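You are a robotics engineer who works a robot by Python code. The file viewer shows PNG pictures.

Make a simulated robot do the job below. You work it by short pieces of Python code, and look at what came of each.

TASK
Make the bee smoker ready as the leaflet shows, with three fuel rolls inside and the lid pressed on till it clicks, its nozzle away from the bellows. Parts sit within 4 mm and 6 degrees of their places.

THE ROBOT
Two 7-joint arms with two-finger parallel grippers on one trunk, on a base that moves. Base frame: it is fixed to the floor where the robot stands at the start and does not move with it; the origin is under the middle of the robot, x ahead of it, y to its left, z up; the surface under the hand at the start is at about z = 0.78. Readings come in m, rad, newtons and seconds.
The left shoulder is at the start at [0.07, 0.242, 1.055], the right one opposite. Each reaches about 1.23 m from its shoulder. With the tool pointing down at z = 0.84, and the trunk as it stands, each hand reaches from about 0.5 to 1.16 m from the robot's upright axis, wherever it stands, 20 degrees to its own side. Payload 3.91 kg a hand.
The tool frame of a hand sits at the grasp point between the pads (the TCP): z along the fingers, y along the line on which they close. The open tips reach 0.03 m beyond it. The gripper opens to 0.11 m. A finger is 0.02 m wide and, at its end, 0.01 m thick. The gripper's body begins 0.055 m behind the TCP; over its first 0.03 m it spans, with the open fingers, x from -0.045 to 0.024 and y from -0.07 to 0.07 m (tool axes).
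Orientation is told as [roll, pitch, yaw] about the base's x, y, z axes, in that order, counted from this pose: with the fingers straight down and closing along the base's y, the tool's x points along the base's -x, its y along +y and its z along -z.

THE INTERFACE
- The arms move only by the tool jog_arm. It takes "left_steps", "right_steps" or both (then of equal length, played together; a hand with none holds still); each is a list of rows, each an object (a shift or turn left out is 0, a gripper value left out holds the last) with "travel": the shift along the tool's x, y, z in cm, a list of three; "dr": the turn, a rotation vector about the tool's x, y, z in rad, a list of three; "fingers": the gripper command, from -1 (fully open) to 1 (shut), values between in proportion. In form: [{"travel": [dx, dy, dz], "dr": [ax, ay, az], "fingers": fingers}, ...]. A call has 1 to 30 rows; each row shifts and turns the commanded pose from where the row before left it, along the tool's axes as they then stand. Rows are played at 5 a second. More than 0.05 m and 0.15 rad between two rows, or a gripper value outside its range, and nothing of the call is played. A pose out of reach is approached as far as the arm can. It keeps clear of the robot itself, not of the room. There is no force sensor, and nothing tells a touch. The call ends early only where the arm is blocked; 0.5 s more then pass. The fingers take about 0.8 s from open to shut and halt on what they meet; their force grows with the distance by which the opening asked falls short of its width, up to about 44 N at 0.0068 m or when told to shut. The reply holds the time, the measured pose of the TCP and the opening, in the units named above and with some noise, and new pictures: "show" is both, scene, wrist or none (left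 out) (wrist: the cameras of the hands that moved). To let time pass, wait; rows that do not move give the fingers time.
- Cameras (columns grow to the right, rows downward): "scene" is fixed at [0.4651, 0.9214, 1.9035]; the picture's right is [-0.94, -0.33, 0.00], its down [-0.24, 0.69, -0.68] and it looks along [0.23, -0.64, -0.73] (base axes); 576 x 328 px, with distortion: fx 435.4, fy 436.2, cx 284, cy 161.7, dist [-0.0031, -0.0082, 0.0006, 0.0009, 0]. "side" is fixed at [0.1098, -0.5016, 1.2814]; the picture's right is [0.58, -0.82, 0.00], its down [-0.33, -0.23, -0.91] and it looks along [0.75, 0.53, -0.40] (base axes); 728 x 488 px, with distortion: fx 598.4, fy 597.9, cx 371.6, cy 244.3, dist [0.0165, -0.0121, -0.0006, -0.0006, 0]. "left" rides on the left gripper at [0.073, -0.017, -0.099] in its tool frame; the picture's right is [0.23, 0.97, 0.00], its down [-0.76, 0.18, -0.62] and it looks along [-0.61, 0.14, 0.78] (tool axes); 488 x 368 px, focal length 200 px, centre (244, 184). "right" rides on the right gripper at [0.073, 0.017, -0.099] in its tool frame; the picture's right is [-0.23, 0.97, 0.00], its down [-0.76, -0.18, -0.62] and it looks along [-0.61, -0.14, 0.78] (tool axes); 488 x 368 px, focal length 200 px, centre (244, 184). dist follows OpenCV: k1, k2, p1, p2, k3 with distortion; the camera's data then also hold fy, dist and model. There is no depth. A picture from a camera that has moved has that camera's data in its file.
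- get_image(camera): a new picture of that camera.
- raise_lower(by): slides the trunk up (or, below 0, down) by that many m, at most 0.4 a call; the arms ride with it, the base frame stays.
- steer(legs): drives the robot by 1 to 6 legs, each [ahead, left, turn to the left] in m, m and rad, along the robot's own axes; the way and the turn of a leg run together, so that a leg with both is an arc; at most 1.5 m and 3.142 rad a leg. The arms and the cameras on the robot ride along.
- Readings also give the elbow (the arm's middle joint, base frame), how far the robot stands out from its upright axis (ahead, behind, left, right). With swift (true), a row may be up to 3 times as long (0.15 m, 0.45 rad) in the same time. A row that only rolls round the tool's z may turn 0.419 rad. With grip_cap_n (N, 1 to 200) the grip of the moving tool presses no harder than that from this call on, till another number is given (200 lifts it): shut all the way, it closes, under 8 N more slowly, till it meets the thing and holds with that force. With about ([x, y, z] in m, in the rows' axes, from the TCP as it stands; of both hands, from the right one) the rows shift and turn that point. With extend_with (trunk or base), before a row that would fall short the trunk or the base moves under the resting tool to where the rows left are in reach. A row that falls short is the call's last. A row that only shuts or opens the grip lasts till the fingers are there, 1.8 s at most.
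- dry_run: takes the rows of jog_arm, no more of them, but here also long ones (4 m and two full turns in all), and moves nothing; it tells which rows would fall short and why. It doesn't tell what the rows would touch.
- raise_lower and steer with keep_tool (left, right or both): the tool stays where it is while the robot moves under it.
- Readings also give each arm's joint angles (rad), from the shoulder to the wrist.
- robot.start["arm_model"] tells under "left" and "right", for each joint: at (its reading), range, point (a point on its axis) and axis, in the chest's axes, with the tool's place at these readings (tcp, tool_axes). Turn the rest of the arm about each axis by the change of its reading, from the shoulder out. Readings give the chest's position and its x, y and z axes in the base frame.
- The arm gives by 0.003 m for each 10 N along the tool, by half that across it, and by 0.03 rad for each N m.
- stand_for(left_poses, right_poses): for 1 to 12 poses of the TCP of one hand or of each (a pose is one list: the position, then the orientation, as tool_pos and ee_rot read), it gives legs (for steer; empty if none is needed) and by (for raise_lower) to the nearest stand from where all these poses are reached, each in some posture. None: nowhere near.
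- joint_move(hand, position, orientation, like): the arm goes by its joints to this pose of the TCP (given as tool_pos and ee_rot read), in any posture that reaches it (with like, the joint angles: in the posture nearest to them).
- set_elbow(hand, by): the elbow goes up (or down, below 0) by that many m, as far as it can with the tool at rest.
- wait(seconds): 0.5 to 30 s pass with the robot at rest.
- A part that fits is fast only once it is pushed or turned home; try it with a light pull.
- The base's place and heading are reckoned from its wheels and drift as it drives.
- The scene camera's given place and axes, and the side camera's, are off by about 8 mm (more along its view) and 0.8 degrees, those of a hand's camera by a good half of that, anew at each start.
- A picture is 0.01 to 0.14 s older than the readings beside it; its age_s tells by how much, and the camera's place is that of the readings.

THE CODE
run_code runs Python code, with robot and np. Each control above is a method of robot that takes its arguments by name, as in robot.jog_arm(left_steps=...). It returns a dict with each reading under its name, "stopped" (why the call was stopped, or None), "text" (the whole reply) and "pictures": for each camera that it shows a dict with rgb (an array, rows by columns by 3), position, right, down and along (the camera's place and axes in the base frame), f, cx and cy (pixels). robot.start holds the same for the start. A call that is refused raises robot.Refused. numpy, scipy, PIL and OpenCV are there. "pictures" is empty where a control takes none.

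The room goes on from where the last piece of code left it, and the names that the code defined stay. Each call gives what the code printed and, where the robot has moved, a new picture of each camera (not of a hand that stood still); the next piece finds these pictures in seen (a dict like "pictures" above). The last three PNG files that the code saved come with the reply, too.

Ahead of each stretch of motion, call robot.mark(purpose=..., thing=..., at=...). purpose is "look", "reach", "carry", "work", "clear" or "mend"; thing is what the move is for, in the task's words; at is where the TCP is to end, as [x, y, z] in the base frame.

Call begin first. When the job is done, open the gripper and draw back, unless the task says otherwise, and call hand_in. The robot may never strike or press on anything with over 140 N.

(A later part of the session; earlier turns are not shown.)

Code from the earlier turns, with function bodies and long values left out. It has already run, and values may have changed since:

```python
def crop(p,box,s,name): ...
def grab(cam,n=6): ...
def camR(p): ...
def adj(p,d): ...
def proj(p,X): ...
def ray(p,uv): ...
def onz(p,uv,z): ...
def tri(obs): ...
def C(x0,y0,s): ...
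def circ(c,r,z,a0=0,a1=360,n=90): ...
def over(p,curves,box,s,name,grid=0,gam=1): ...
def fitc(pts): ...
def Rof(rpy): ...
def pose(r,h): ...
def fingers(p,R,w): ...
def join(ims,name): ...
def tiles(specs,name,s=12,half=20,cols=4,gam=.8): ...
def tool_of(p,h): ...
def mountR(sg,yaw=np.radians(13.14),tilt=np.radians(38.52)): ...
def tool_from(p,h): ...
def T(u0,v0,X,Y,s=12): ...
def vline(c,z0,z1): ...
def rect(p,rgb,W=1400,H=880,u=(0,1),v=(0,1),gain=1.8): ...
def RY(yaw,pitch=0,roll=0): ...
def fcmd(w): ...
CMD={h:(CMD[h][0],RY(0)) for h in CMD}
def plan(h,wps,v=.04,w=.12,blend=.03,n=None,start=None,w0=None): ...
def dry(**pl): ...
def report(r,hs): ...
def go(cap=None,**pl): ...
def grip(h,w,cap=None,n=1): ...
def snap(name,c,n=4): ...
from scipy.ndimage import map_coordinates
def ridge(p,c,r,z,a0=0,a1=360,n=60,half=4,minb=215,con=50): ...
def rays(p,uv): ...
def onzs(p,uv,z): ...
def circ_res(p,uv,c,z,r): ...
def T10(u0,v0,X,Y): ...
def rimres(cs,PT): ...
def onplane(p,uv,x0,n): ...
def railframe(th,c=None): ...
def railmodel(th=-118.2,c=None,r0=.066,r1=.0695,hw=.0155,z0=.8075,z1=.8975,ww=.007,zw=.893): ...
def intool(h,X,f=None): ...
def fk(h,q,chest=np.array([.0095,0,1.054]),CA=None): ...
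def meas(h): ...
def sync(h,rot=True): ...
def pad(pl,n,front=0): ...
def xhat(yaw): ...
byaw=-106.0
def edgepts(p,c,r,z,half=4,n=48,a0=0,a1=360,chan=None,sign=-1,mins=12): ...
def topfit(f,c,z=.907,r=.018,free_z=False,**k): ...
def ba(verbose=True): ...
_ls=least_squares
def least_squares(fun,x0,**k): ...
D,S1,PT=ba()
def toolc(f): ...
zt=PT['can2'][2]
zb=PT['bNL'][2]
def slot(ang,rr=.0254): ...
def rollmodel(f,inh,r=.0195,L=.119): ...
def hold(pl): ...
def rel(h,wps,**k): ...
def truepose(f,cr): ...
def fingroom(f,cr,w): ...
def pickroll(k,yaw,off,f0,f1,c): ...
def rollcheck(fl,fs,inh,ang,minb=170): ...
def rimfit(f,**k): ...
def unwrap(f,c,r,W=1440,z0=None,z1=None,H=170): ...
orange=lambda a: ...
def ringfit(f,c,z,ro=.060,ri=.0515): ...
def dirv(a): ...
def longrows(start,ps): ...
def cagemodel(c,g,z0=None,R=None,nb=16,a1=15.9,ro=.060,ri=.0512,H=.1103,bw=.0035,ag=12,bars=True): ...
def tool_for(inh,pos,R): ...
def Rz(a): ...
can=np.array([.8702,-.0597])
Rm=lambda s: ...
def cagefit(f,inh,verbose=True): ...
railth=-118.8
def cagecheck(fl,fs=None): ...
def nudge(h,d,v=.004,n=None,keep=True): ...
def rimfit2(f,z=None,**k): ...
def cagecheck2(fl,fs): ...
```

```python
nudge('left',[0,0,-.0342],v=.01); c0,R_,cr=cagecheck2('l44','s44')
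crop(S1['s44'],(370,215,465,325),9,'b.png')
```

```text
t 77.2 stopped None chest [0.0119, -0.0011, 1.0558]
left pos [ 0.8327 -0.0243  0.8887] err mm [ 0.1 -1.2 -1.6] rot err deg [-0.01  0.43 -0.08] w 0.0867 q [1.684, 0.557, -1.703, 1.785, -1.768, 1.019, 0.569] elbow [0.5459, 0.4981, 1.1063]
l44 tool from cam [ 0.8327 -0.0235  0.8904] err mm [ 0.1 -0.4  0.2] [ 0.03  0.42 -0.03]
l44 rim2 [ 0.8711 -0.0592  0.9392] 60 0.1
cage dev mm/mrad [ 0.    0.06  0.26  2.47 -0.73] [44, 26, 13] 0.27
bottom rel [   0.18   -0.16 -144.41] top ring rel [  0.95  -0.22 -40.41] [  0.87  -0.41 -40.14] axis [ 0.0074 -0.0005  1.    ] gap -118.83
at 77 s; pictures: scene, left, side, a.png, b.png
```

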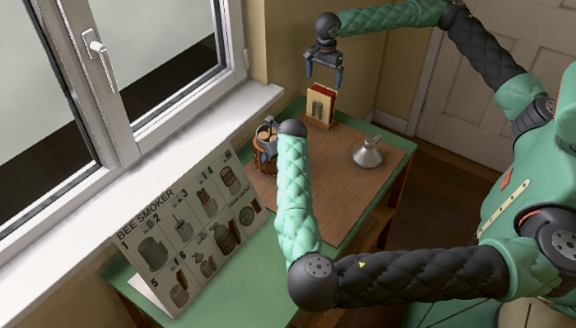

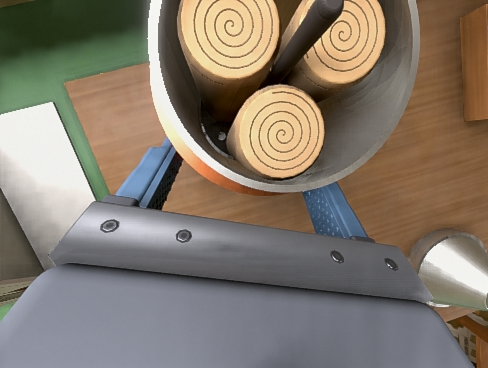

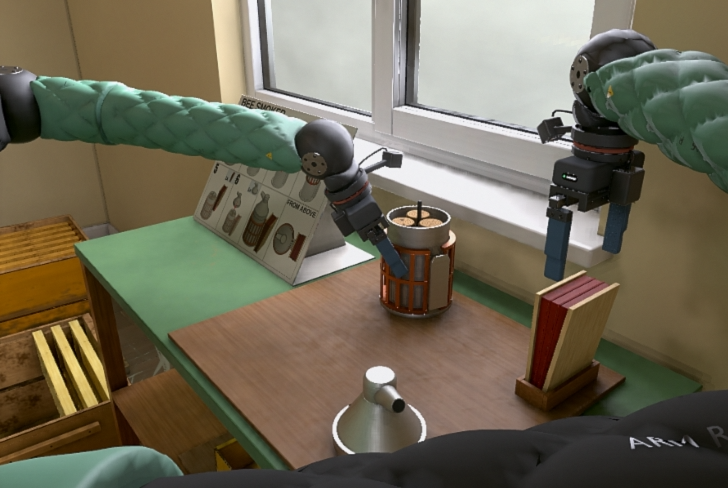

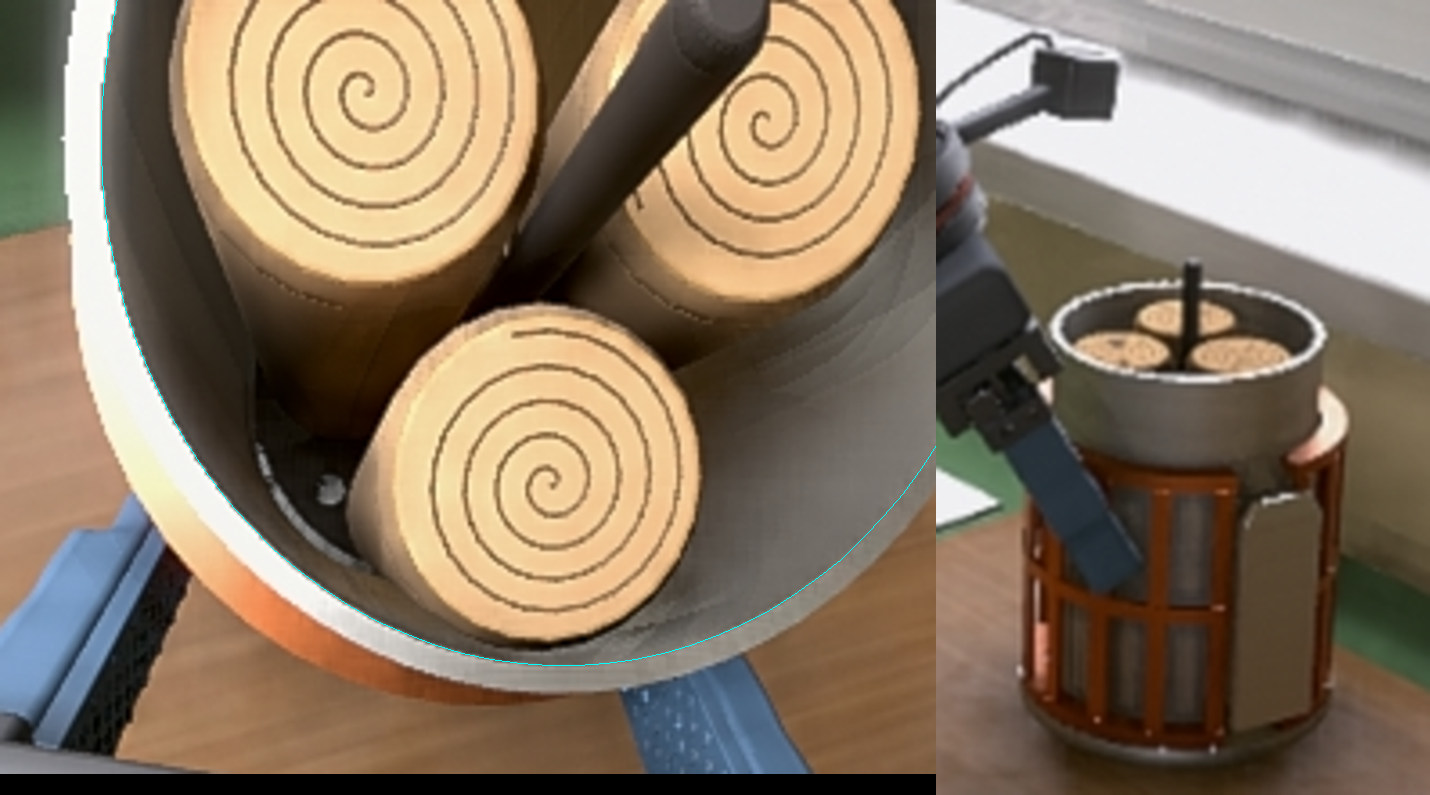

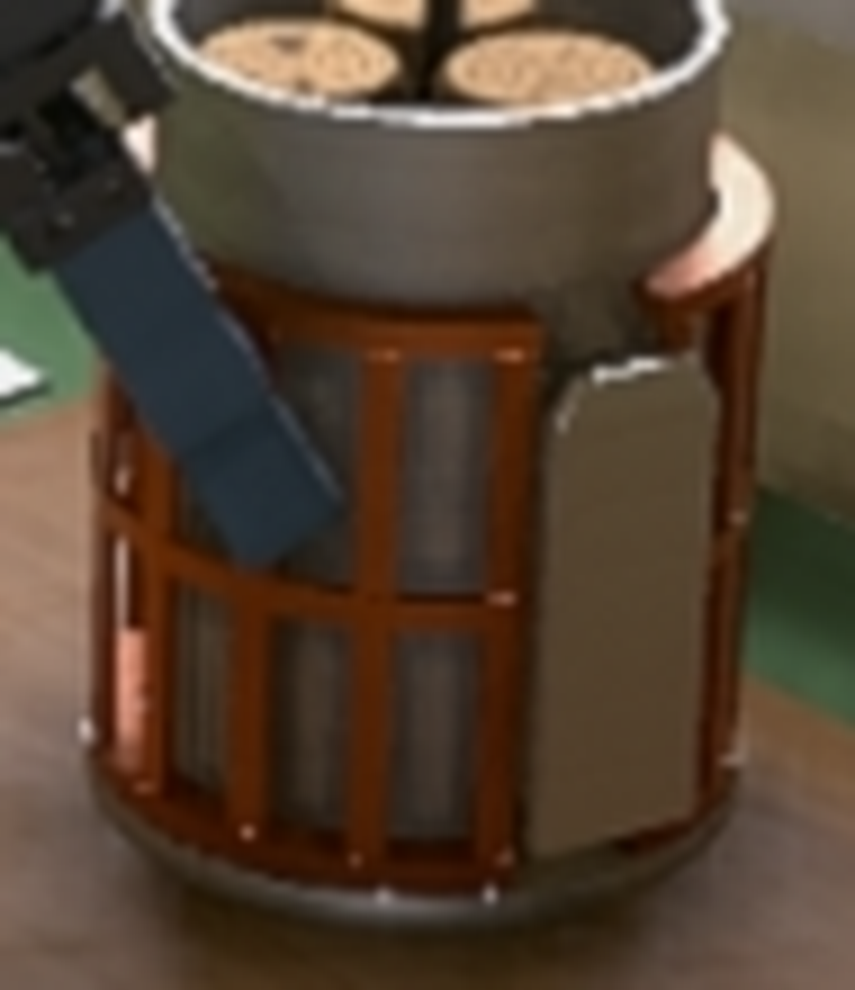

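```python
BP=np.array([PT[k] for k in ['bel_in_near','bel_in_far','bel_out_far','bel_out_near']])
bv=(BP[1]-BP[0])+(BP[2]-BP[3]); bv[2]=0; bv/=np.linalg.norm(bv); bu=np.array([-bv[1],bv[0],0]); bo=(BP[0]+BP[1])/2; bang=np.degrees(np.arctan2(bu[1],bu[0])); print(bo,bang)
# bellows frame: origin top centre of the inner face; x = bu (toward channel), y = -bv, z up
def belmodel(o,R):
    f=lambda L:o+np.array(L)@R.T
    return [f([[0,-.05,-.149],[0,-.05,0],[0,.05,0],[0,.05,-.149],[0,-.05,-.149]]),f([[0,-.05,0],[-.0515,-.05,0],[-.0515,.05,0],[0,.05,0]]),
      f([[0,-.0205,-.037],[.009,-.0205,-.037],[.009,.0205,-.037],[0,.0205,-.037]])]+[f([[.009,s*.0205,-.037],[.009,s*.0205,-.109],[.009,s*.009,-.109],[.009,s*.009,-.037]]) for s in (1,-1)]
p=snap('r45','right')
def corner_fit(f,pts,uvs):
    s=_ls(lambda d:(proj(S1[f],pts+d)-uvs).ravel(),np.zeros(3),x_scale=.001); return s.x,s.fun
tiles([(p,uv) for uv in proj(p,BP)],'a.png',s=12,half=12,cols=4); print(proj(p,BP))
a=over(S1['r8'],belmodel(bo,Rz(bang)),(160,40,310,175),6,'b.png');b=over(S1['r1'],belmodel(bo,Rz(bang)),(70,0,190,160),5,'b.png');join([a,b],'b.png')
```

```text
[ 0.7826 -0.3172  0.9371] 74.19933710646676
r45 tool from cam [ 0.7745 -0.3441  1.0018] err mm [-1.5 -1.3 -3.2] [0.17 0.12 0.21]
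[[166.5725 112.9636]
 [295.7866  82.271 ]
 [299.6628 146.1624]
 [191.3651 167.1049]]
at 77 s; pictures: a.png, b.png
```

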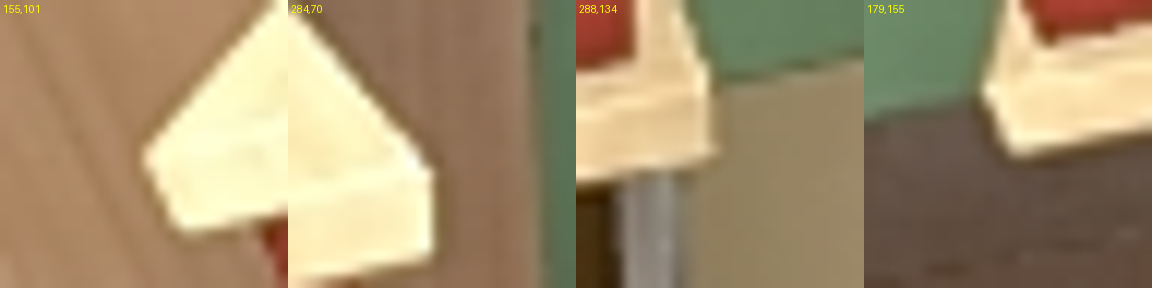

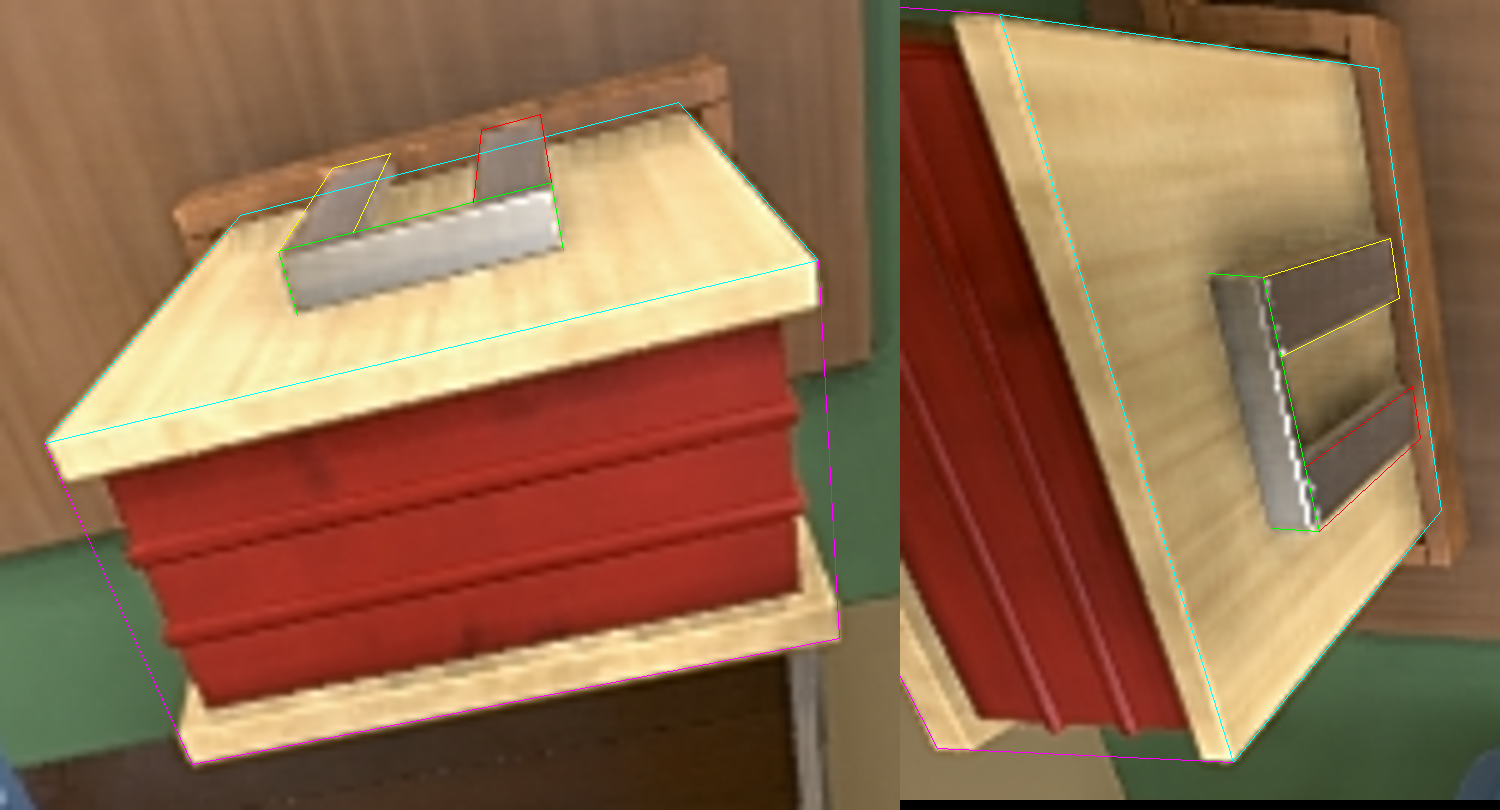

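```python
uvs=np.array([T(155,101,142,158),T(284,70,145,172),T(288,134,140,156),T(179,155,149,160)])
d,e_=corner_fit('r45',BP,uvs); print(d,np.round(e_,1))
tp,tR=toolc('r45'); CMD['right']=(tp-d,RY(byaw)); byaw=bang-180
gBel=bo-.0245*bu+[0,0,-.009]
robot.mark(purpose='clear',thing='cage',at=[.69,.15,1.04])
grip('left',.11)
CMD['left']=(truepose('l44',cr)[0],CMD['left'][1]); p0,Rl=CMD['left']
pl=plan('left',[(p0-.05*Rl[:,2]+[-.006,.005,0],Rl,.11,.025),([.69,.15,1.04],Rl,.11)],blend=.025)
n=len(pl['rows'])
pr=plan('right',[(gBel+[0,0,.05],RY(byaw),.11),(gBel,RY(byaw),.11)],blend=.012,n=n)
robot.mark(purpose='reach',thing='bellows',at=gBel.tolist())
r=dry(left=pl,right=pr)
if 'every row' in r['text']:
    r=go(left=pl,right=pr); p=snap('r46','right'); s_=snap('s46','side'); snap('l46','left'); rimfit('s46')
    over(p,belmodel(bo,Rz(bang)),(100,30,390,240),4.5,'a.png'); over(s_,cagemodel(can,railth,z0=zb+.006,bars=False),(370,190,465,325),7,'b.png')
```

```text
[-0.0003 -0.0009  0.0004] [ 0.   0.2 -0.2 -0.4  0.1  0.4  0.2 -0.1]
t 77.9 stopped None chest [0.0118, -0.001, 1.0558]
left pos [ 0.8325 -0.0235  0.8907] err mm [-0.1 -0.4  0.4] rot err deg [ 0.1   0.48 -0.11] w 0.11 q [1.684, 0.555, -1.703, 1.784, -1.768, 1.021, 0.571] elbow [0.5463, 0.4965, 1.1041]
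{'left': (10, np.float64(3.6), np.float64(0.0)), 'right': (10, np.float64(0.9), np.float64(0.001))} every row is in reach
t 80.5 stopped None chest [0.0096, -0.0012, 1.0555]
left pos [0.6914 0.1498 1.0398] err mm [ 1.4 -0.2 -0.2] rot err deg [0.1  0.48 0.  ] w 0.11 q [1.878, 0.96, -1.606, 2.145, -1.545, 1.185, 0.492] elbow [0.396, 0.6627, 1.1562]
right pos [ 0.7766 -0.339   0.9294] err mm [0.7 1.8 1.3] rot err deg [0.2  0.06 0.03] w 0.109 q [1.772, 0.984, -1.702, 1.794, -1.457, 1.576, -0.492] elbow [0.395, -0.6726, 1.1199]
r46 tool from cam [ 0.7766 -0.3387  0.9297] err mm [0.7 2.1 1.6] [0.11 0.15 0.01]
l46 tool from cam [0.692  0.1507 1.0387] err mm [ 2.   0.7 -1.3] [-0.02  0.43 -0.01]
s46 rim [ 0.8703 -0.0597] 43
at 81 s; pictures: scene, right, left, side, a.png, b.png
```

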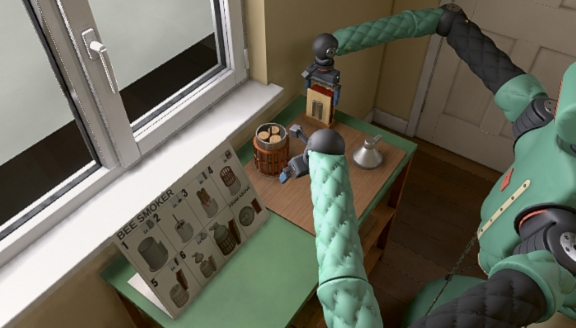

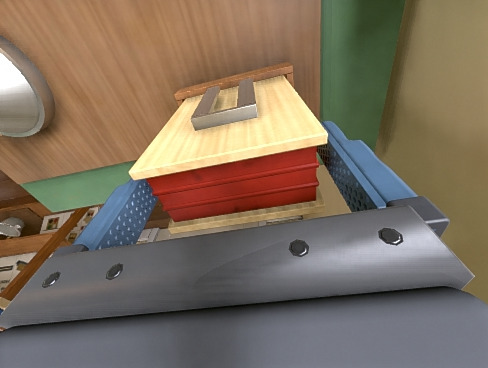

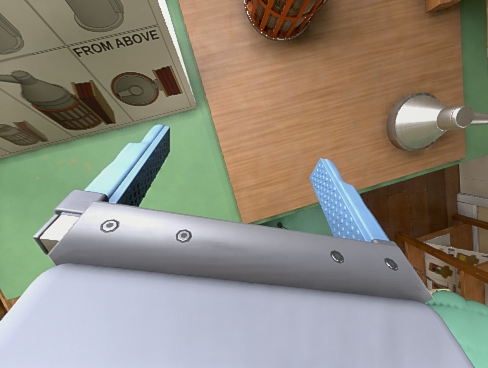

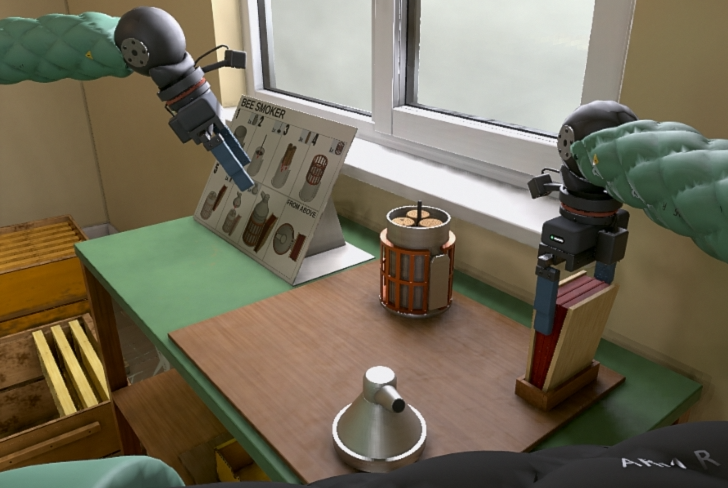

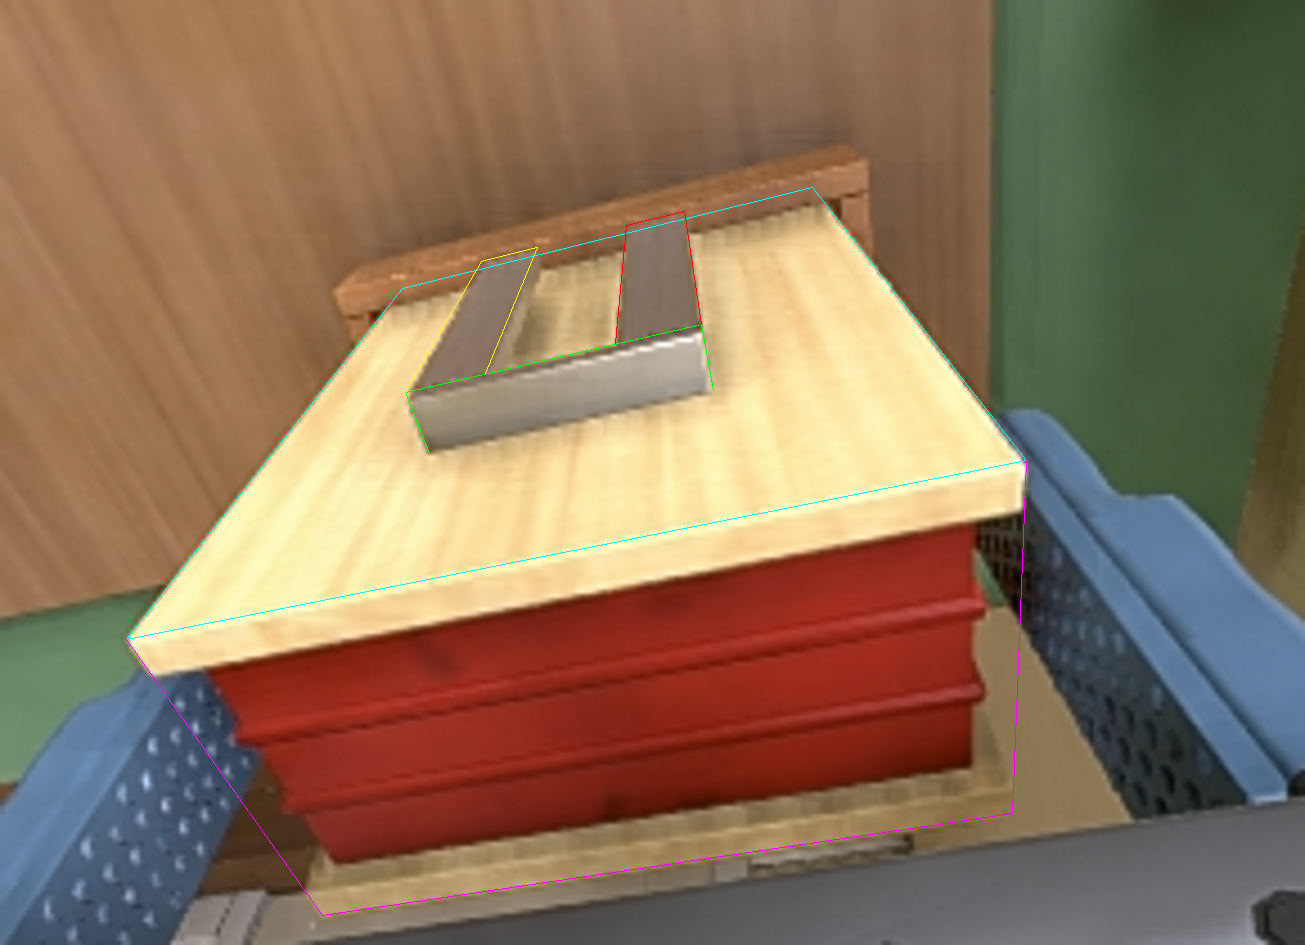

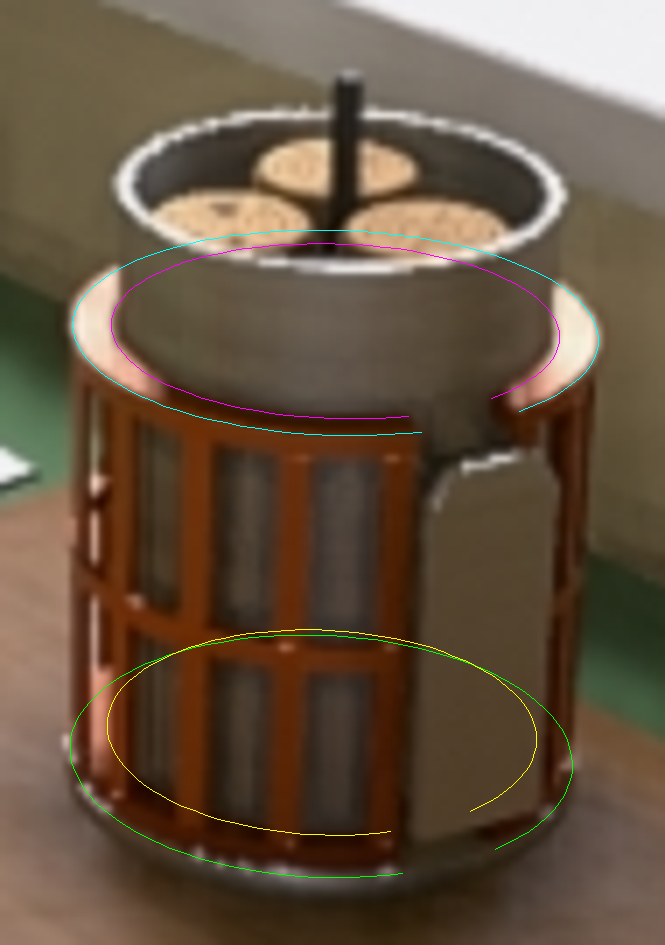

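```python
tp,tR=toolc('r46'); print('bo in tool',(bo-tp)@tR)
def line_edges(p,A,B,half=2.5,n=20,sign=0,chan=None,mins=10,t0=.08,t1=.92):
    g=p['rgb'].astype(float).mean(2) if chan is None else chan(p['rgb'].astype(float))
    a,b=proj(p,np.array([A,B])); t=(b-a)/np.linalg.norm(b-a); m=np.array([t[1],-t[0]]); s=np.arange(-half,half+.01,.2); out=[]
    for u in np.linspace(t0,t1,n):
        q=a+u*(b-a); f=lambda s:map_coordinates(g,[q[1]+s*m[1]-.5,q[0]+s*m[0]-.5],order=1); d=f(s+.7)-f(s-.7); d=np.abs(d) if sign==0 else sign*d; i=np.argmax(d)
        if d[i]<mins or i in (0,len(s)-1): continue
        w=np.clip(d-.6*d[i],0,None)*(np.abs(s-s[i])<1.3); out.append(q+m*(w*s).sum()/w.sum())
    return np.array(out).reshape(-1,2)
def line_res(p,A,B,uv):
    a,b=proj(p,np.array([A,B])); t=(b-a)/np.linalg.norm(b-a); return (uv-a)@np.array([t[1],-t[0]])
grip('right',0,cap=200); p=snap('r47','right'); tp,tR=toolc('r47'); print('bo in tool',(bo-tp)@tR)
over(p,belmodel(bo,Rz(bang)),(100,30,390,240),4.5,'a.png'); crop(S1['l46'],(0,0,210,160),6,'b.png')
```

```text
bo in tool [ 0.0223 -0.0002 -0.0074]
t 82.0 stopped None chest [0.0095, -0.0011, 1.0555]
right pos [ 0.7767 -0.3394  0.9298] err mm [0.8 1.4 1.7] rot err deg [0.2  0.06 0.03] w 0.0916 q [1.772, 0.984, -1.7, 1.792, -1.457, 1.578, -0.494] elbow [0.395, -0.6726, 1.1199]
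r47 tool from cam [ 0.7766 -0.339   0.9302] err mm [0.7 1.8 2.1] [0.12 0.21 0.02]
bo in tool [ 0.0226 -0.0003 -0.0069]
at 82 s; pictures: scene, right, side, a.png, b.png
```

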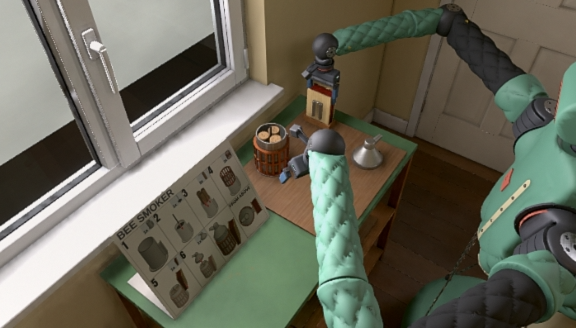

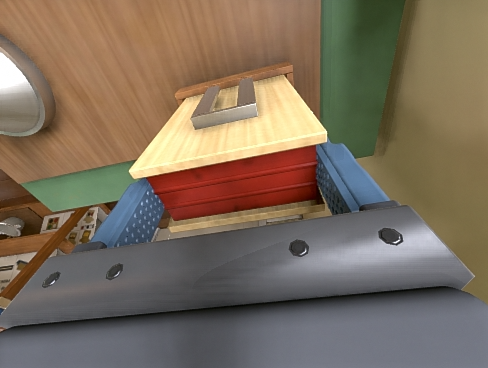

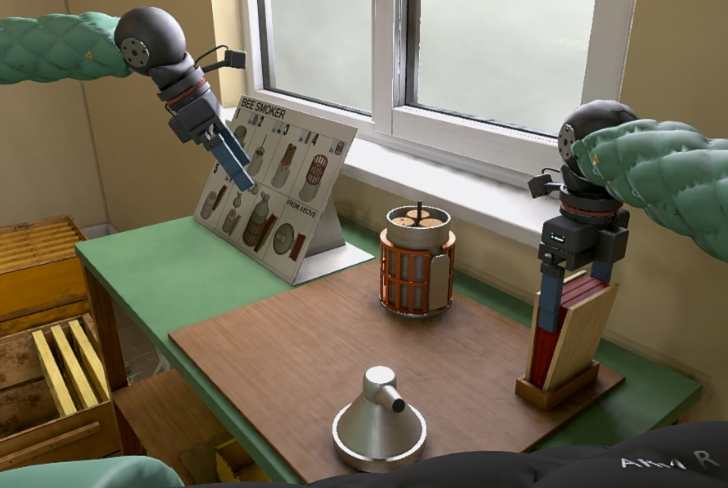

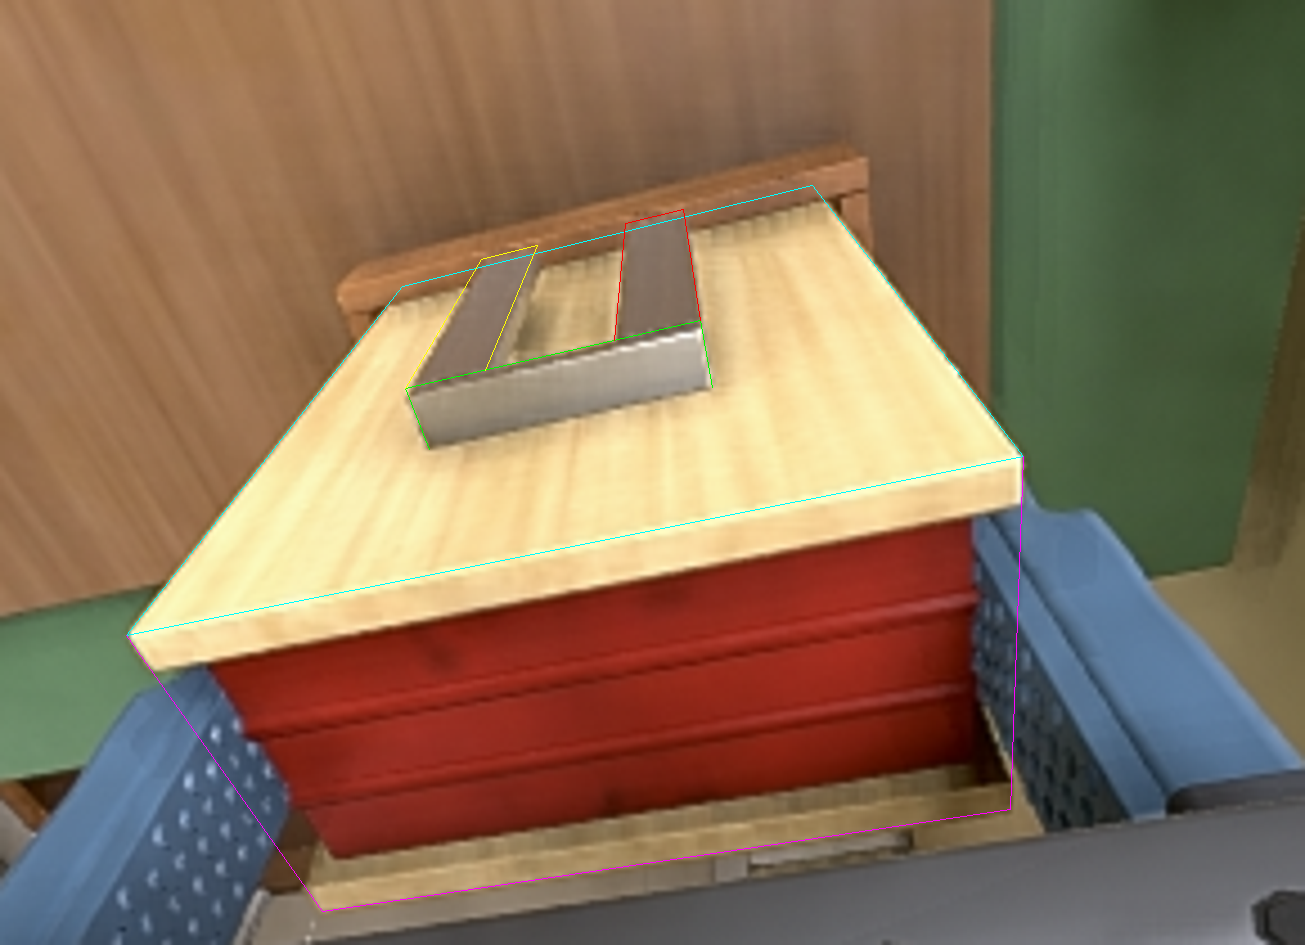

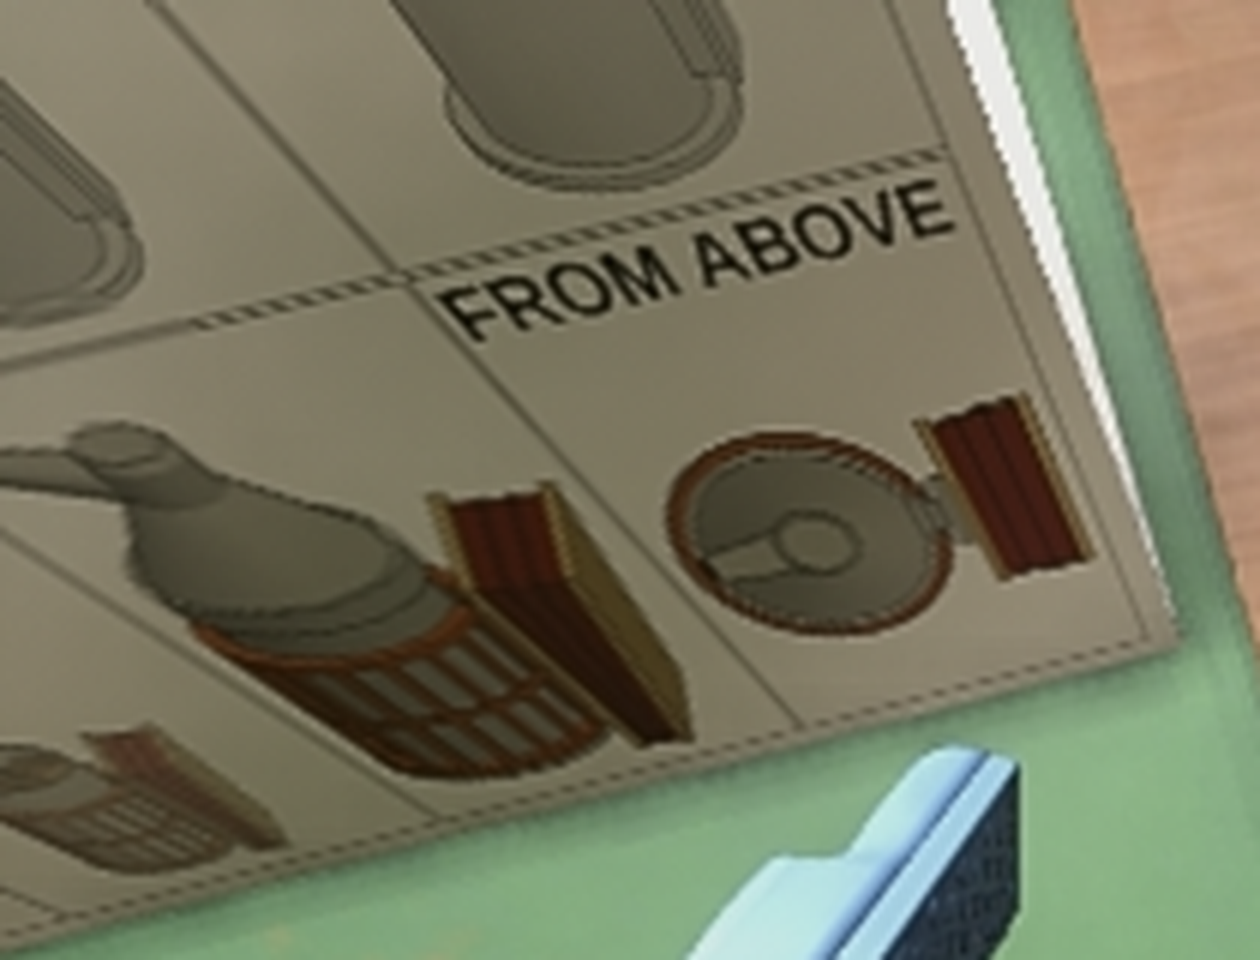

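```python
tp,tR=toolc('r47'); bel_in=(tR.T@(bo-tp),tR.T@Rz(bang)); CMD['right']=(tp,tR); p0=tp
can=np.array([.8703,-.0597]); u=dirv(railth)
e,Re=tool_for(bel_in,np.r_[can,1.021]+.0745*u,Rz(railth+180))
robot.mark(purpose='carry',thing='bellows',at=(e-[0,0,.081]).tolist())
pl=hold(plan('right',[(p0+[0,0,.055],tR,None,.02),(e+.06*u+[0,0,.004],Re,None,.035),(e,Re,None,.018)],blend=.025))
print([np.round(a,3).tolist() for a,_,_ in pl['tr']])
r=dry(right=pl)
def railm(c): return railmodel(railth,c,r0=.0665,r1=.0697,z1=.8995,z0=.809)
if 'every row' in r['text']:
    r=go(right=pl); p=snap('r48','right'); s_=snap('s48','side'); tp,tR=toolc('r48'); cr=rimfit2('r48')
    M=belmodel(tp+tR@bel_in[0],tR@bel_in[1])
    over(p,M,(100,0,390,240),4.5,'a.png'); crop(p,(185,30,275,135),10,'b.png')
```

```text
[[0.777, -0.339, 0.936], [0.777, -0.339, 0.955], [0.777, -0.336, 0.976], [0.779, -0.321, 0.989], [0.783, -0.291, 0.996], [0.787, -0.258, 1.004], [0.791, -0.225, 1.012], [0.796, -0.202, 1.016], [0.804, -0.181, 1.017], [0.813, -0.164, 1.016], [0.821, -0.15, 1.014], [0.824, -0.145, 1.014]]
{'right': (12, np.float64(3.4), np.float64(0.053))} every row is in reach
t 85.6 stopped None chest [0.0108, 0.0005, 1.0526]
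right pos [ 0.825  -0.1455  1.0121] err mm [ 1.3 -0.6 -2. ] rot err deg [-0.05  0.02  0.07] w 0.0916 q [1.833, 0.653, -1.646, 1.637, -1.361, 1.635, -0.086] elbow [0.5032, -0.54, 1.1709]
r48 tool from cam [ 0.823  -0.1442  1.0128] err mm [-0.7  0.7 -1.3] [-0.09  0.07  0.13]
r48 rim2 [ 0.8694 -0.0581  0.9383] 42 0.08
at 86 s; pictures: scene, right, side, a.png, b.png
```

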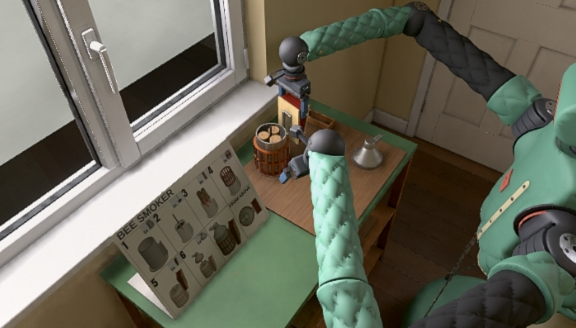

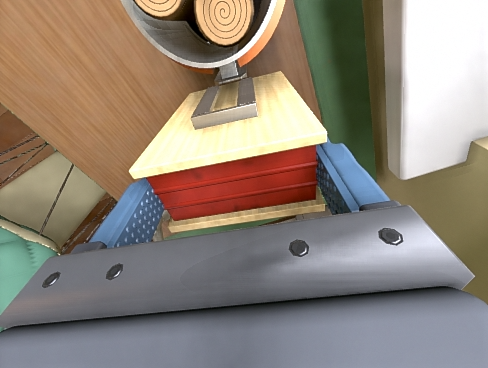

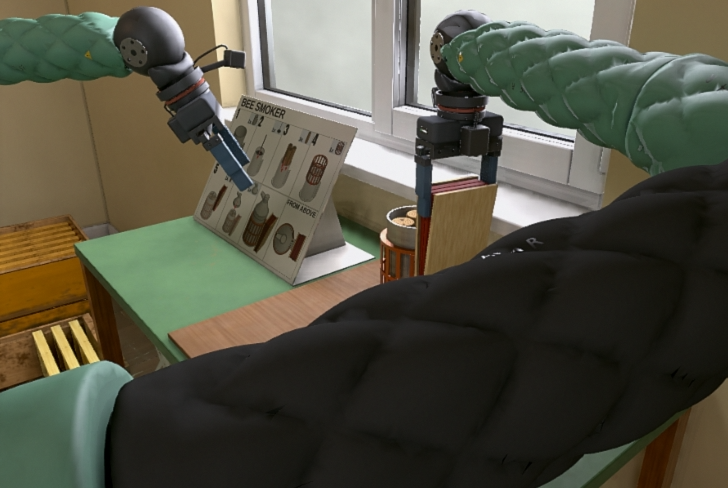

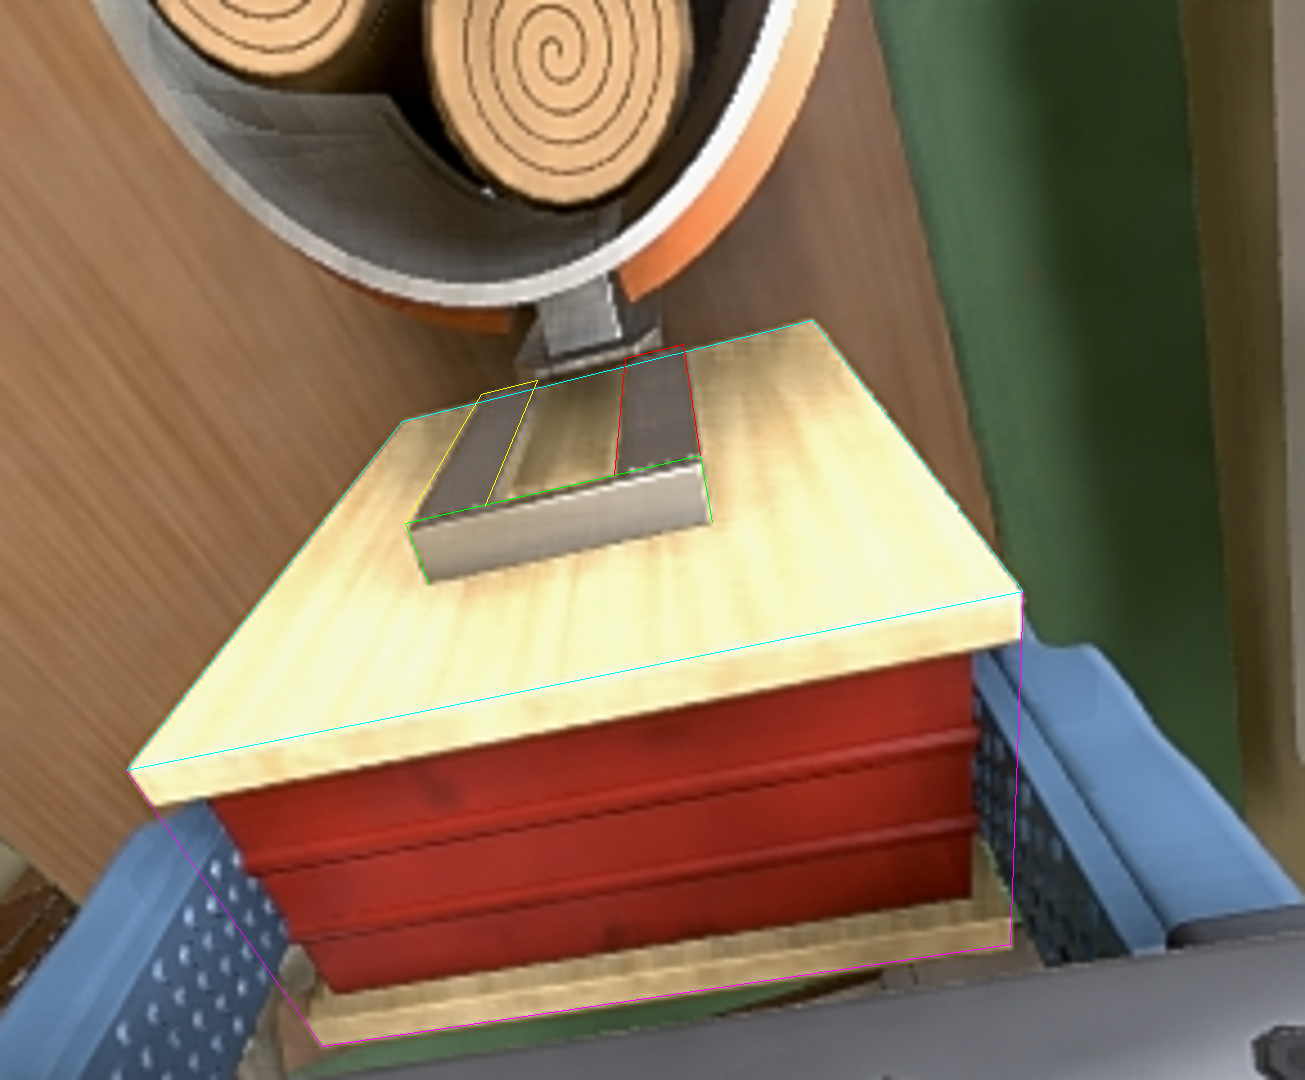

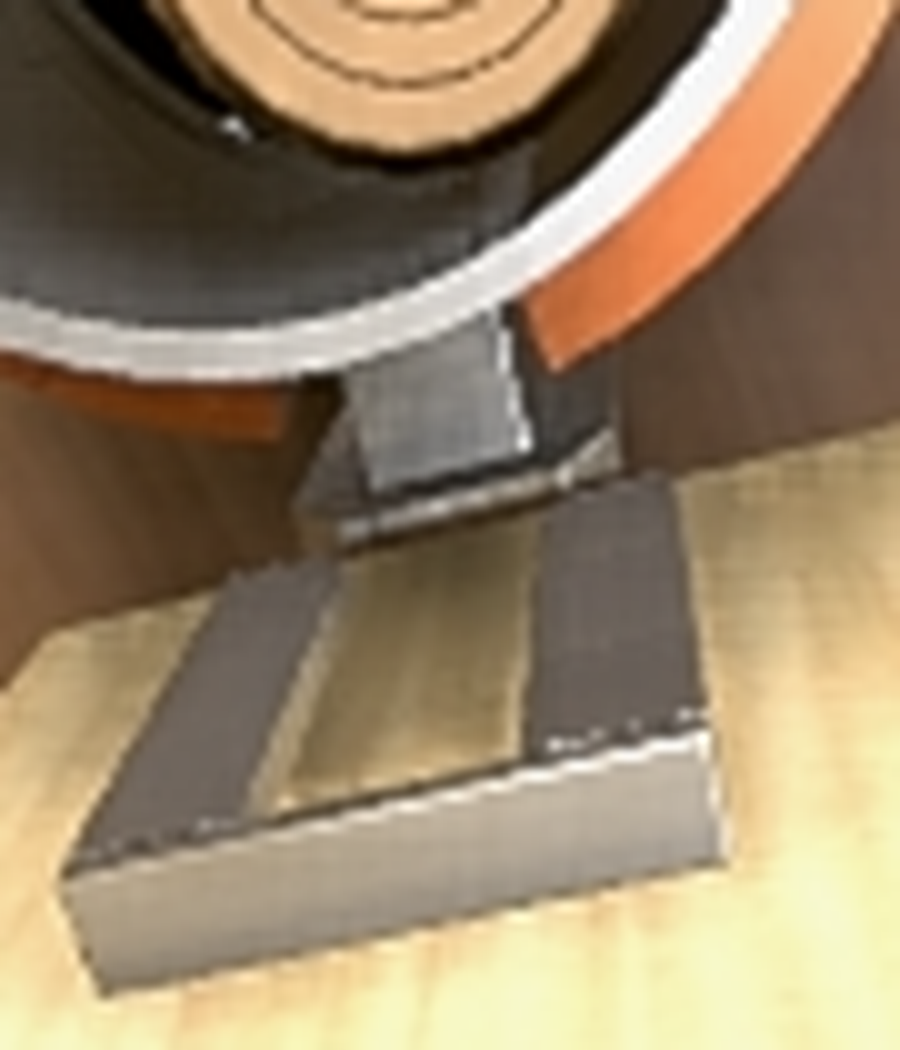

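```python
def belrel(f,cr,th=None):
    th=railth if th is None else th
    tp,tR=toolc(f); o,R=tp+tR@bel_in[0],tR@bel_in[1]; u=dirv(th);v=dirv(th+90)
    for nm,zz in [('top',0),('chan top',-.037),('chan bottom',-.109),('bottom',-.149)]:
        X=o+R@[0,0,zz]-cr; print(nm,'radial %.1f lateral %.1f z %.1f'%(1000*X@u,1000*X@v,1000*(X[2]+zt)),end=' | ')
    print('yaw',np.degrees(np.arctan2(-R[1,0],-R[0,0]))); return o,R
o,R=belrel('r48',cr); p=S1['r48']; cb=C(185,30,10); dz=cr[2]-zt
def rc(X): X=X-cr; return np.round([1000*X@dirv(railth),1000*X@dirv(railth+90)],1).tolist()
for z in (.891,.893,.895): print('web end',z,[rc(onz(p,cb(*q),z+dz)) for q in [(372,494),(530,455),(348,375),(500,312)]])
for z in (.8975,.8995): print('plate top',z,[rc(onz(p,cb(*q),z+dz)) for q in [(345,533),(566,478)]])
print('cage ends',[rc(onz(p,cb(*q),.904+dz)) for q in [(283,441),(555,372)]])
over(p,[m+[0,0,dz] for m in railm(cr[:2])]+belmodel(o,R)[2:]+[circ(cr,.05,cr[2])],(195,45,265,110),14,'a.png',gam=.7)
```

```text
top radial 75.2 lateral 0.6 z 1020.1 | chan top radial 75.3 lateral 0.6 z 983.1 | chan bottom radial 75.4 lateral 0.6 z 911.1 | bottom radial 75.5 lateral 0.5 z 871.1 | yaw -118.66981073297349
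web end 0.891 [[66.5, -7.6], [66.5, 8.1], [56.3, -7.0], [54.5, 8.1]]
web end 0.893 [[66.1, -7.3], [66.1, 8.2], [56.1, -6.7], [54.2, 8.3]]
web end 0.895 [[65.8, -7.1], [65.8, 8.3], [55.8, -6.4], [54.0, 8.4]]
plate top 0.8975 [[68.0, -10.2], [68.0, 11.3]]
plate top 0.8995 [[67.6, -9.8], [67.6, 11.4]]
cage ends [[58.4, -12.4], [58.4, 12.6]]
at 86 s; pictures: a.png
```

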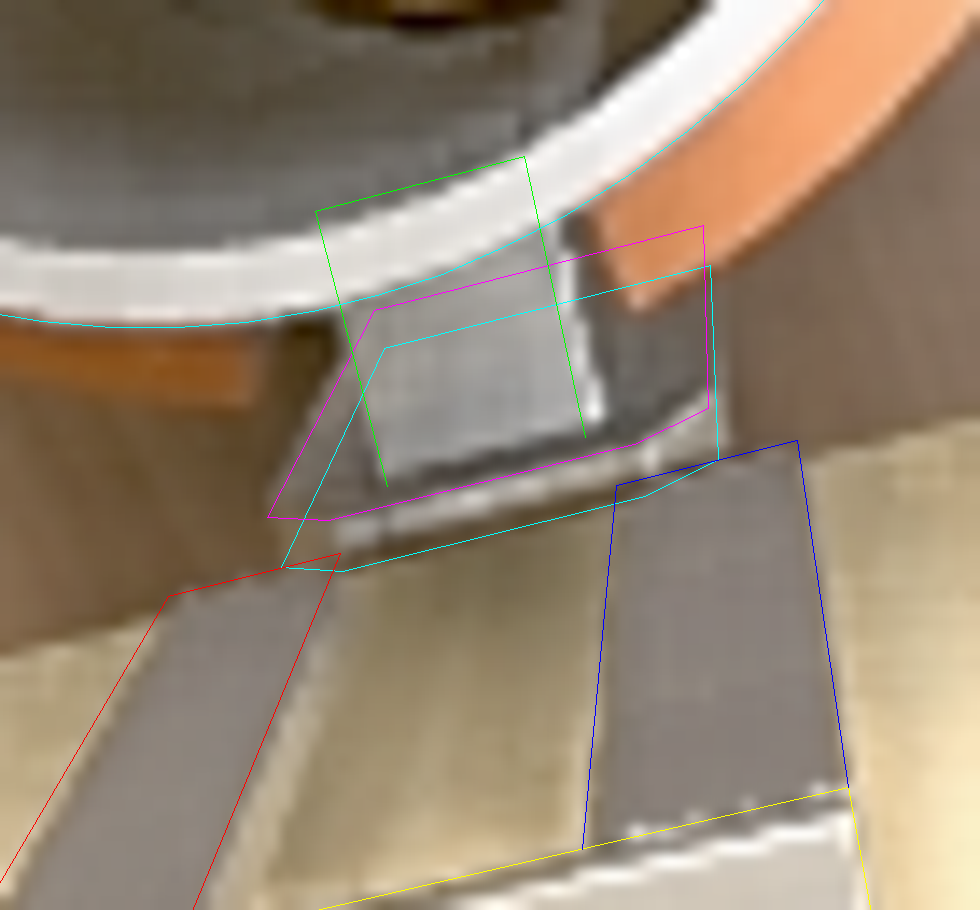

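```python
u=dirv(railth);v=dirv(railth+90)
CMD['right']=(truepose('r48',cr)[0],CMD['right'][1])
def belcheck(f):
    p=snap(f,'right'); cr=rimfit2(f); o,R=belrel(f,cr); dz=cr[2]-zt
    join([crop(p,(185,30,275,135),7.5,'a.png'),over(p,belmodel(o,R)+[circ(cr,.05,cr[2])],(120,0,340,230),3.3,'a.png')],'a.png'); return cr
nudge('right',-.0045*u-.0002*v+[0,0,-.0065],v=.004); cr=belcheck('r49')
```

```text
t 86.6 stopped None chest [0.0099, 0.0008, 1.0546]
right pos [ 0.8255 -0.1408  1.0075] err mm [-0.4  1.   0.7] rot err deg [-0.13  0.    0.07] w 0.0916 q [1.833, 0.646, -1.658, 1.639, -1.363, 1.621, -0.082] elbow [0.5095, -0.5366, 1.1699]
r49 tool from cam [ 0.8235 -0.1414  1.0058] err mm [-2.5  0.4 -1. ] [-0.04  0.05  0.25]
r49 rim2 [ 0.8693 -0.0593  0.9383] 47 0.07
top radial 71.4 lateral -1.0 z 1013.1 | chan top radial 71.5 lateral -1.0 z 976.1 | chan bottom radial 71.5 lateral -1.0 z 904.1 | bottom radial 71.6 lateral -1.0 z 864.1 | yaw -118.55087555230737
at 87 s; pictures: scene, right, side, a.png
```

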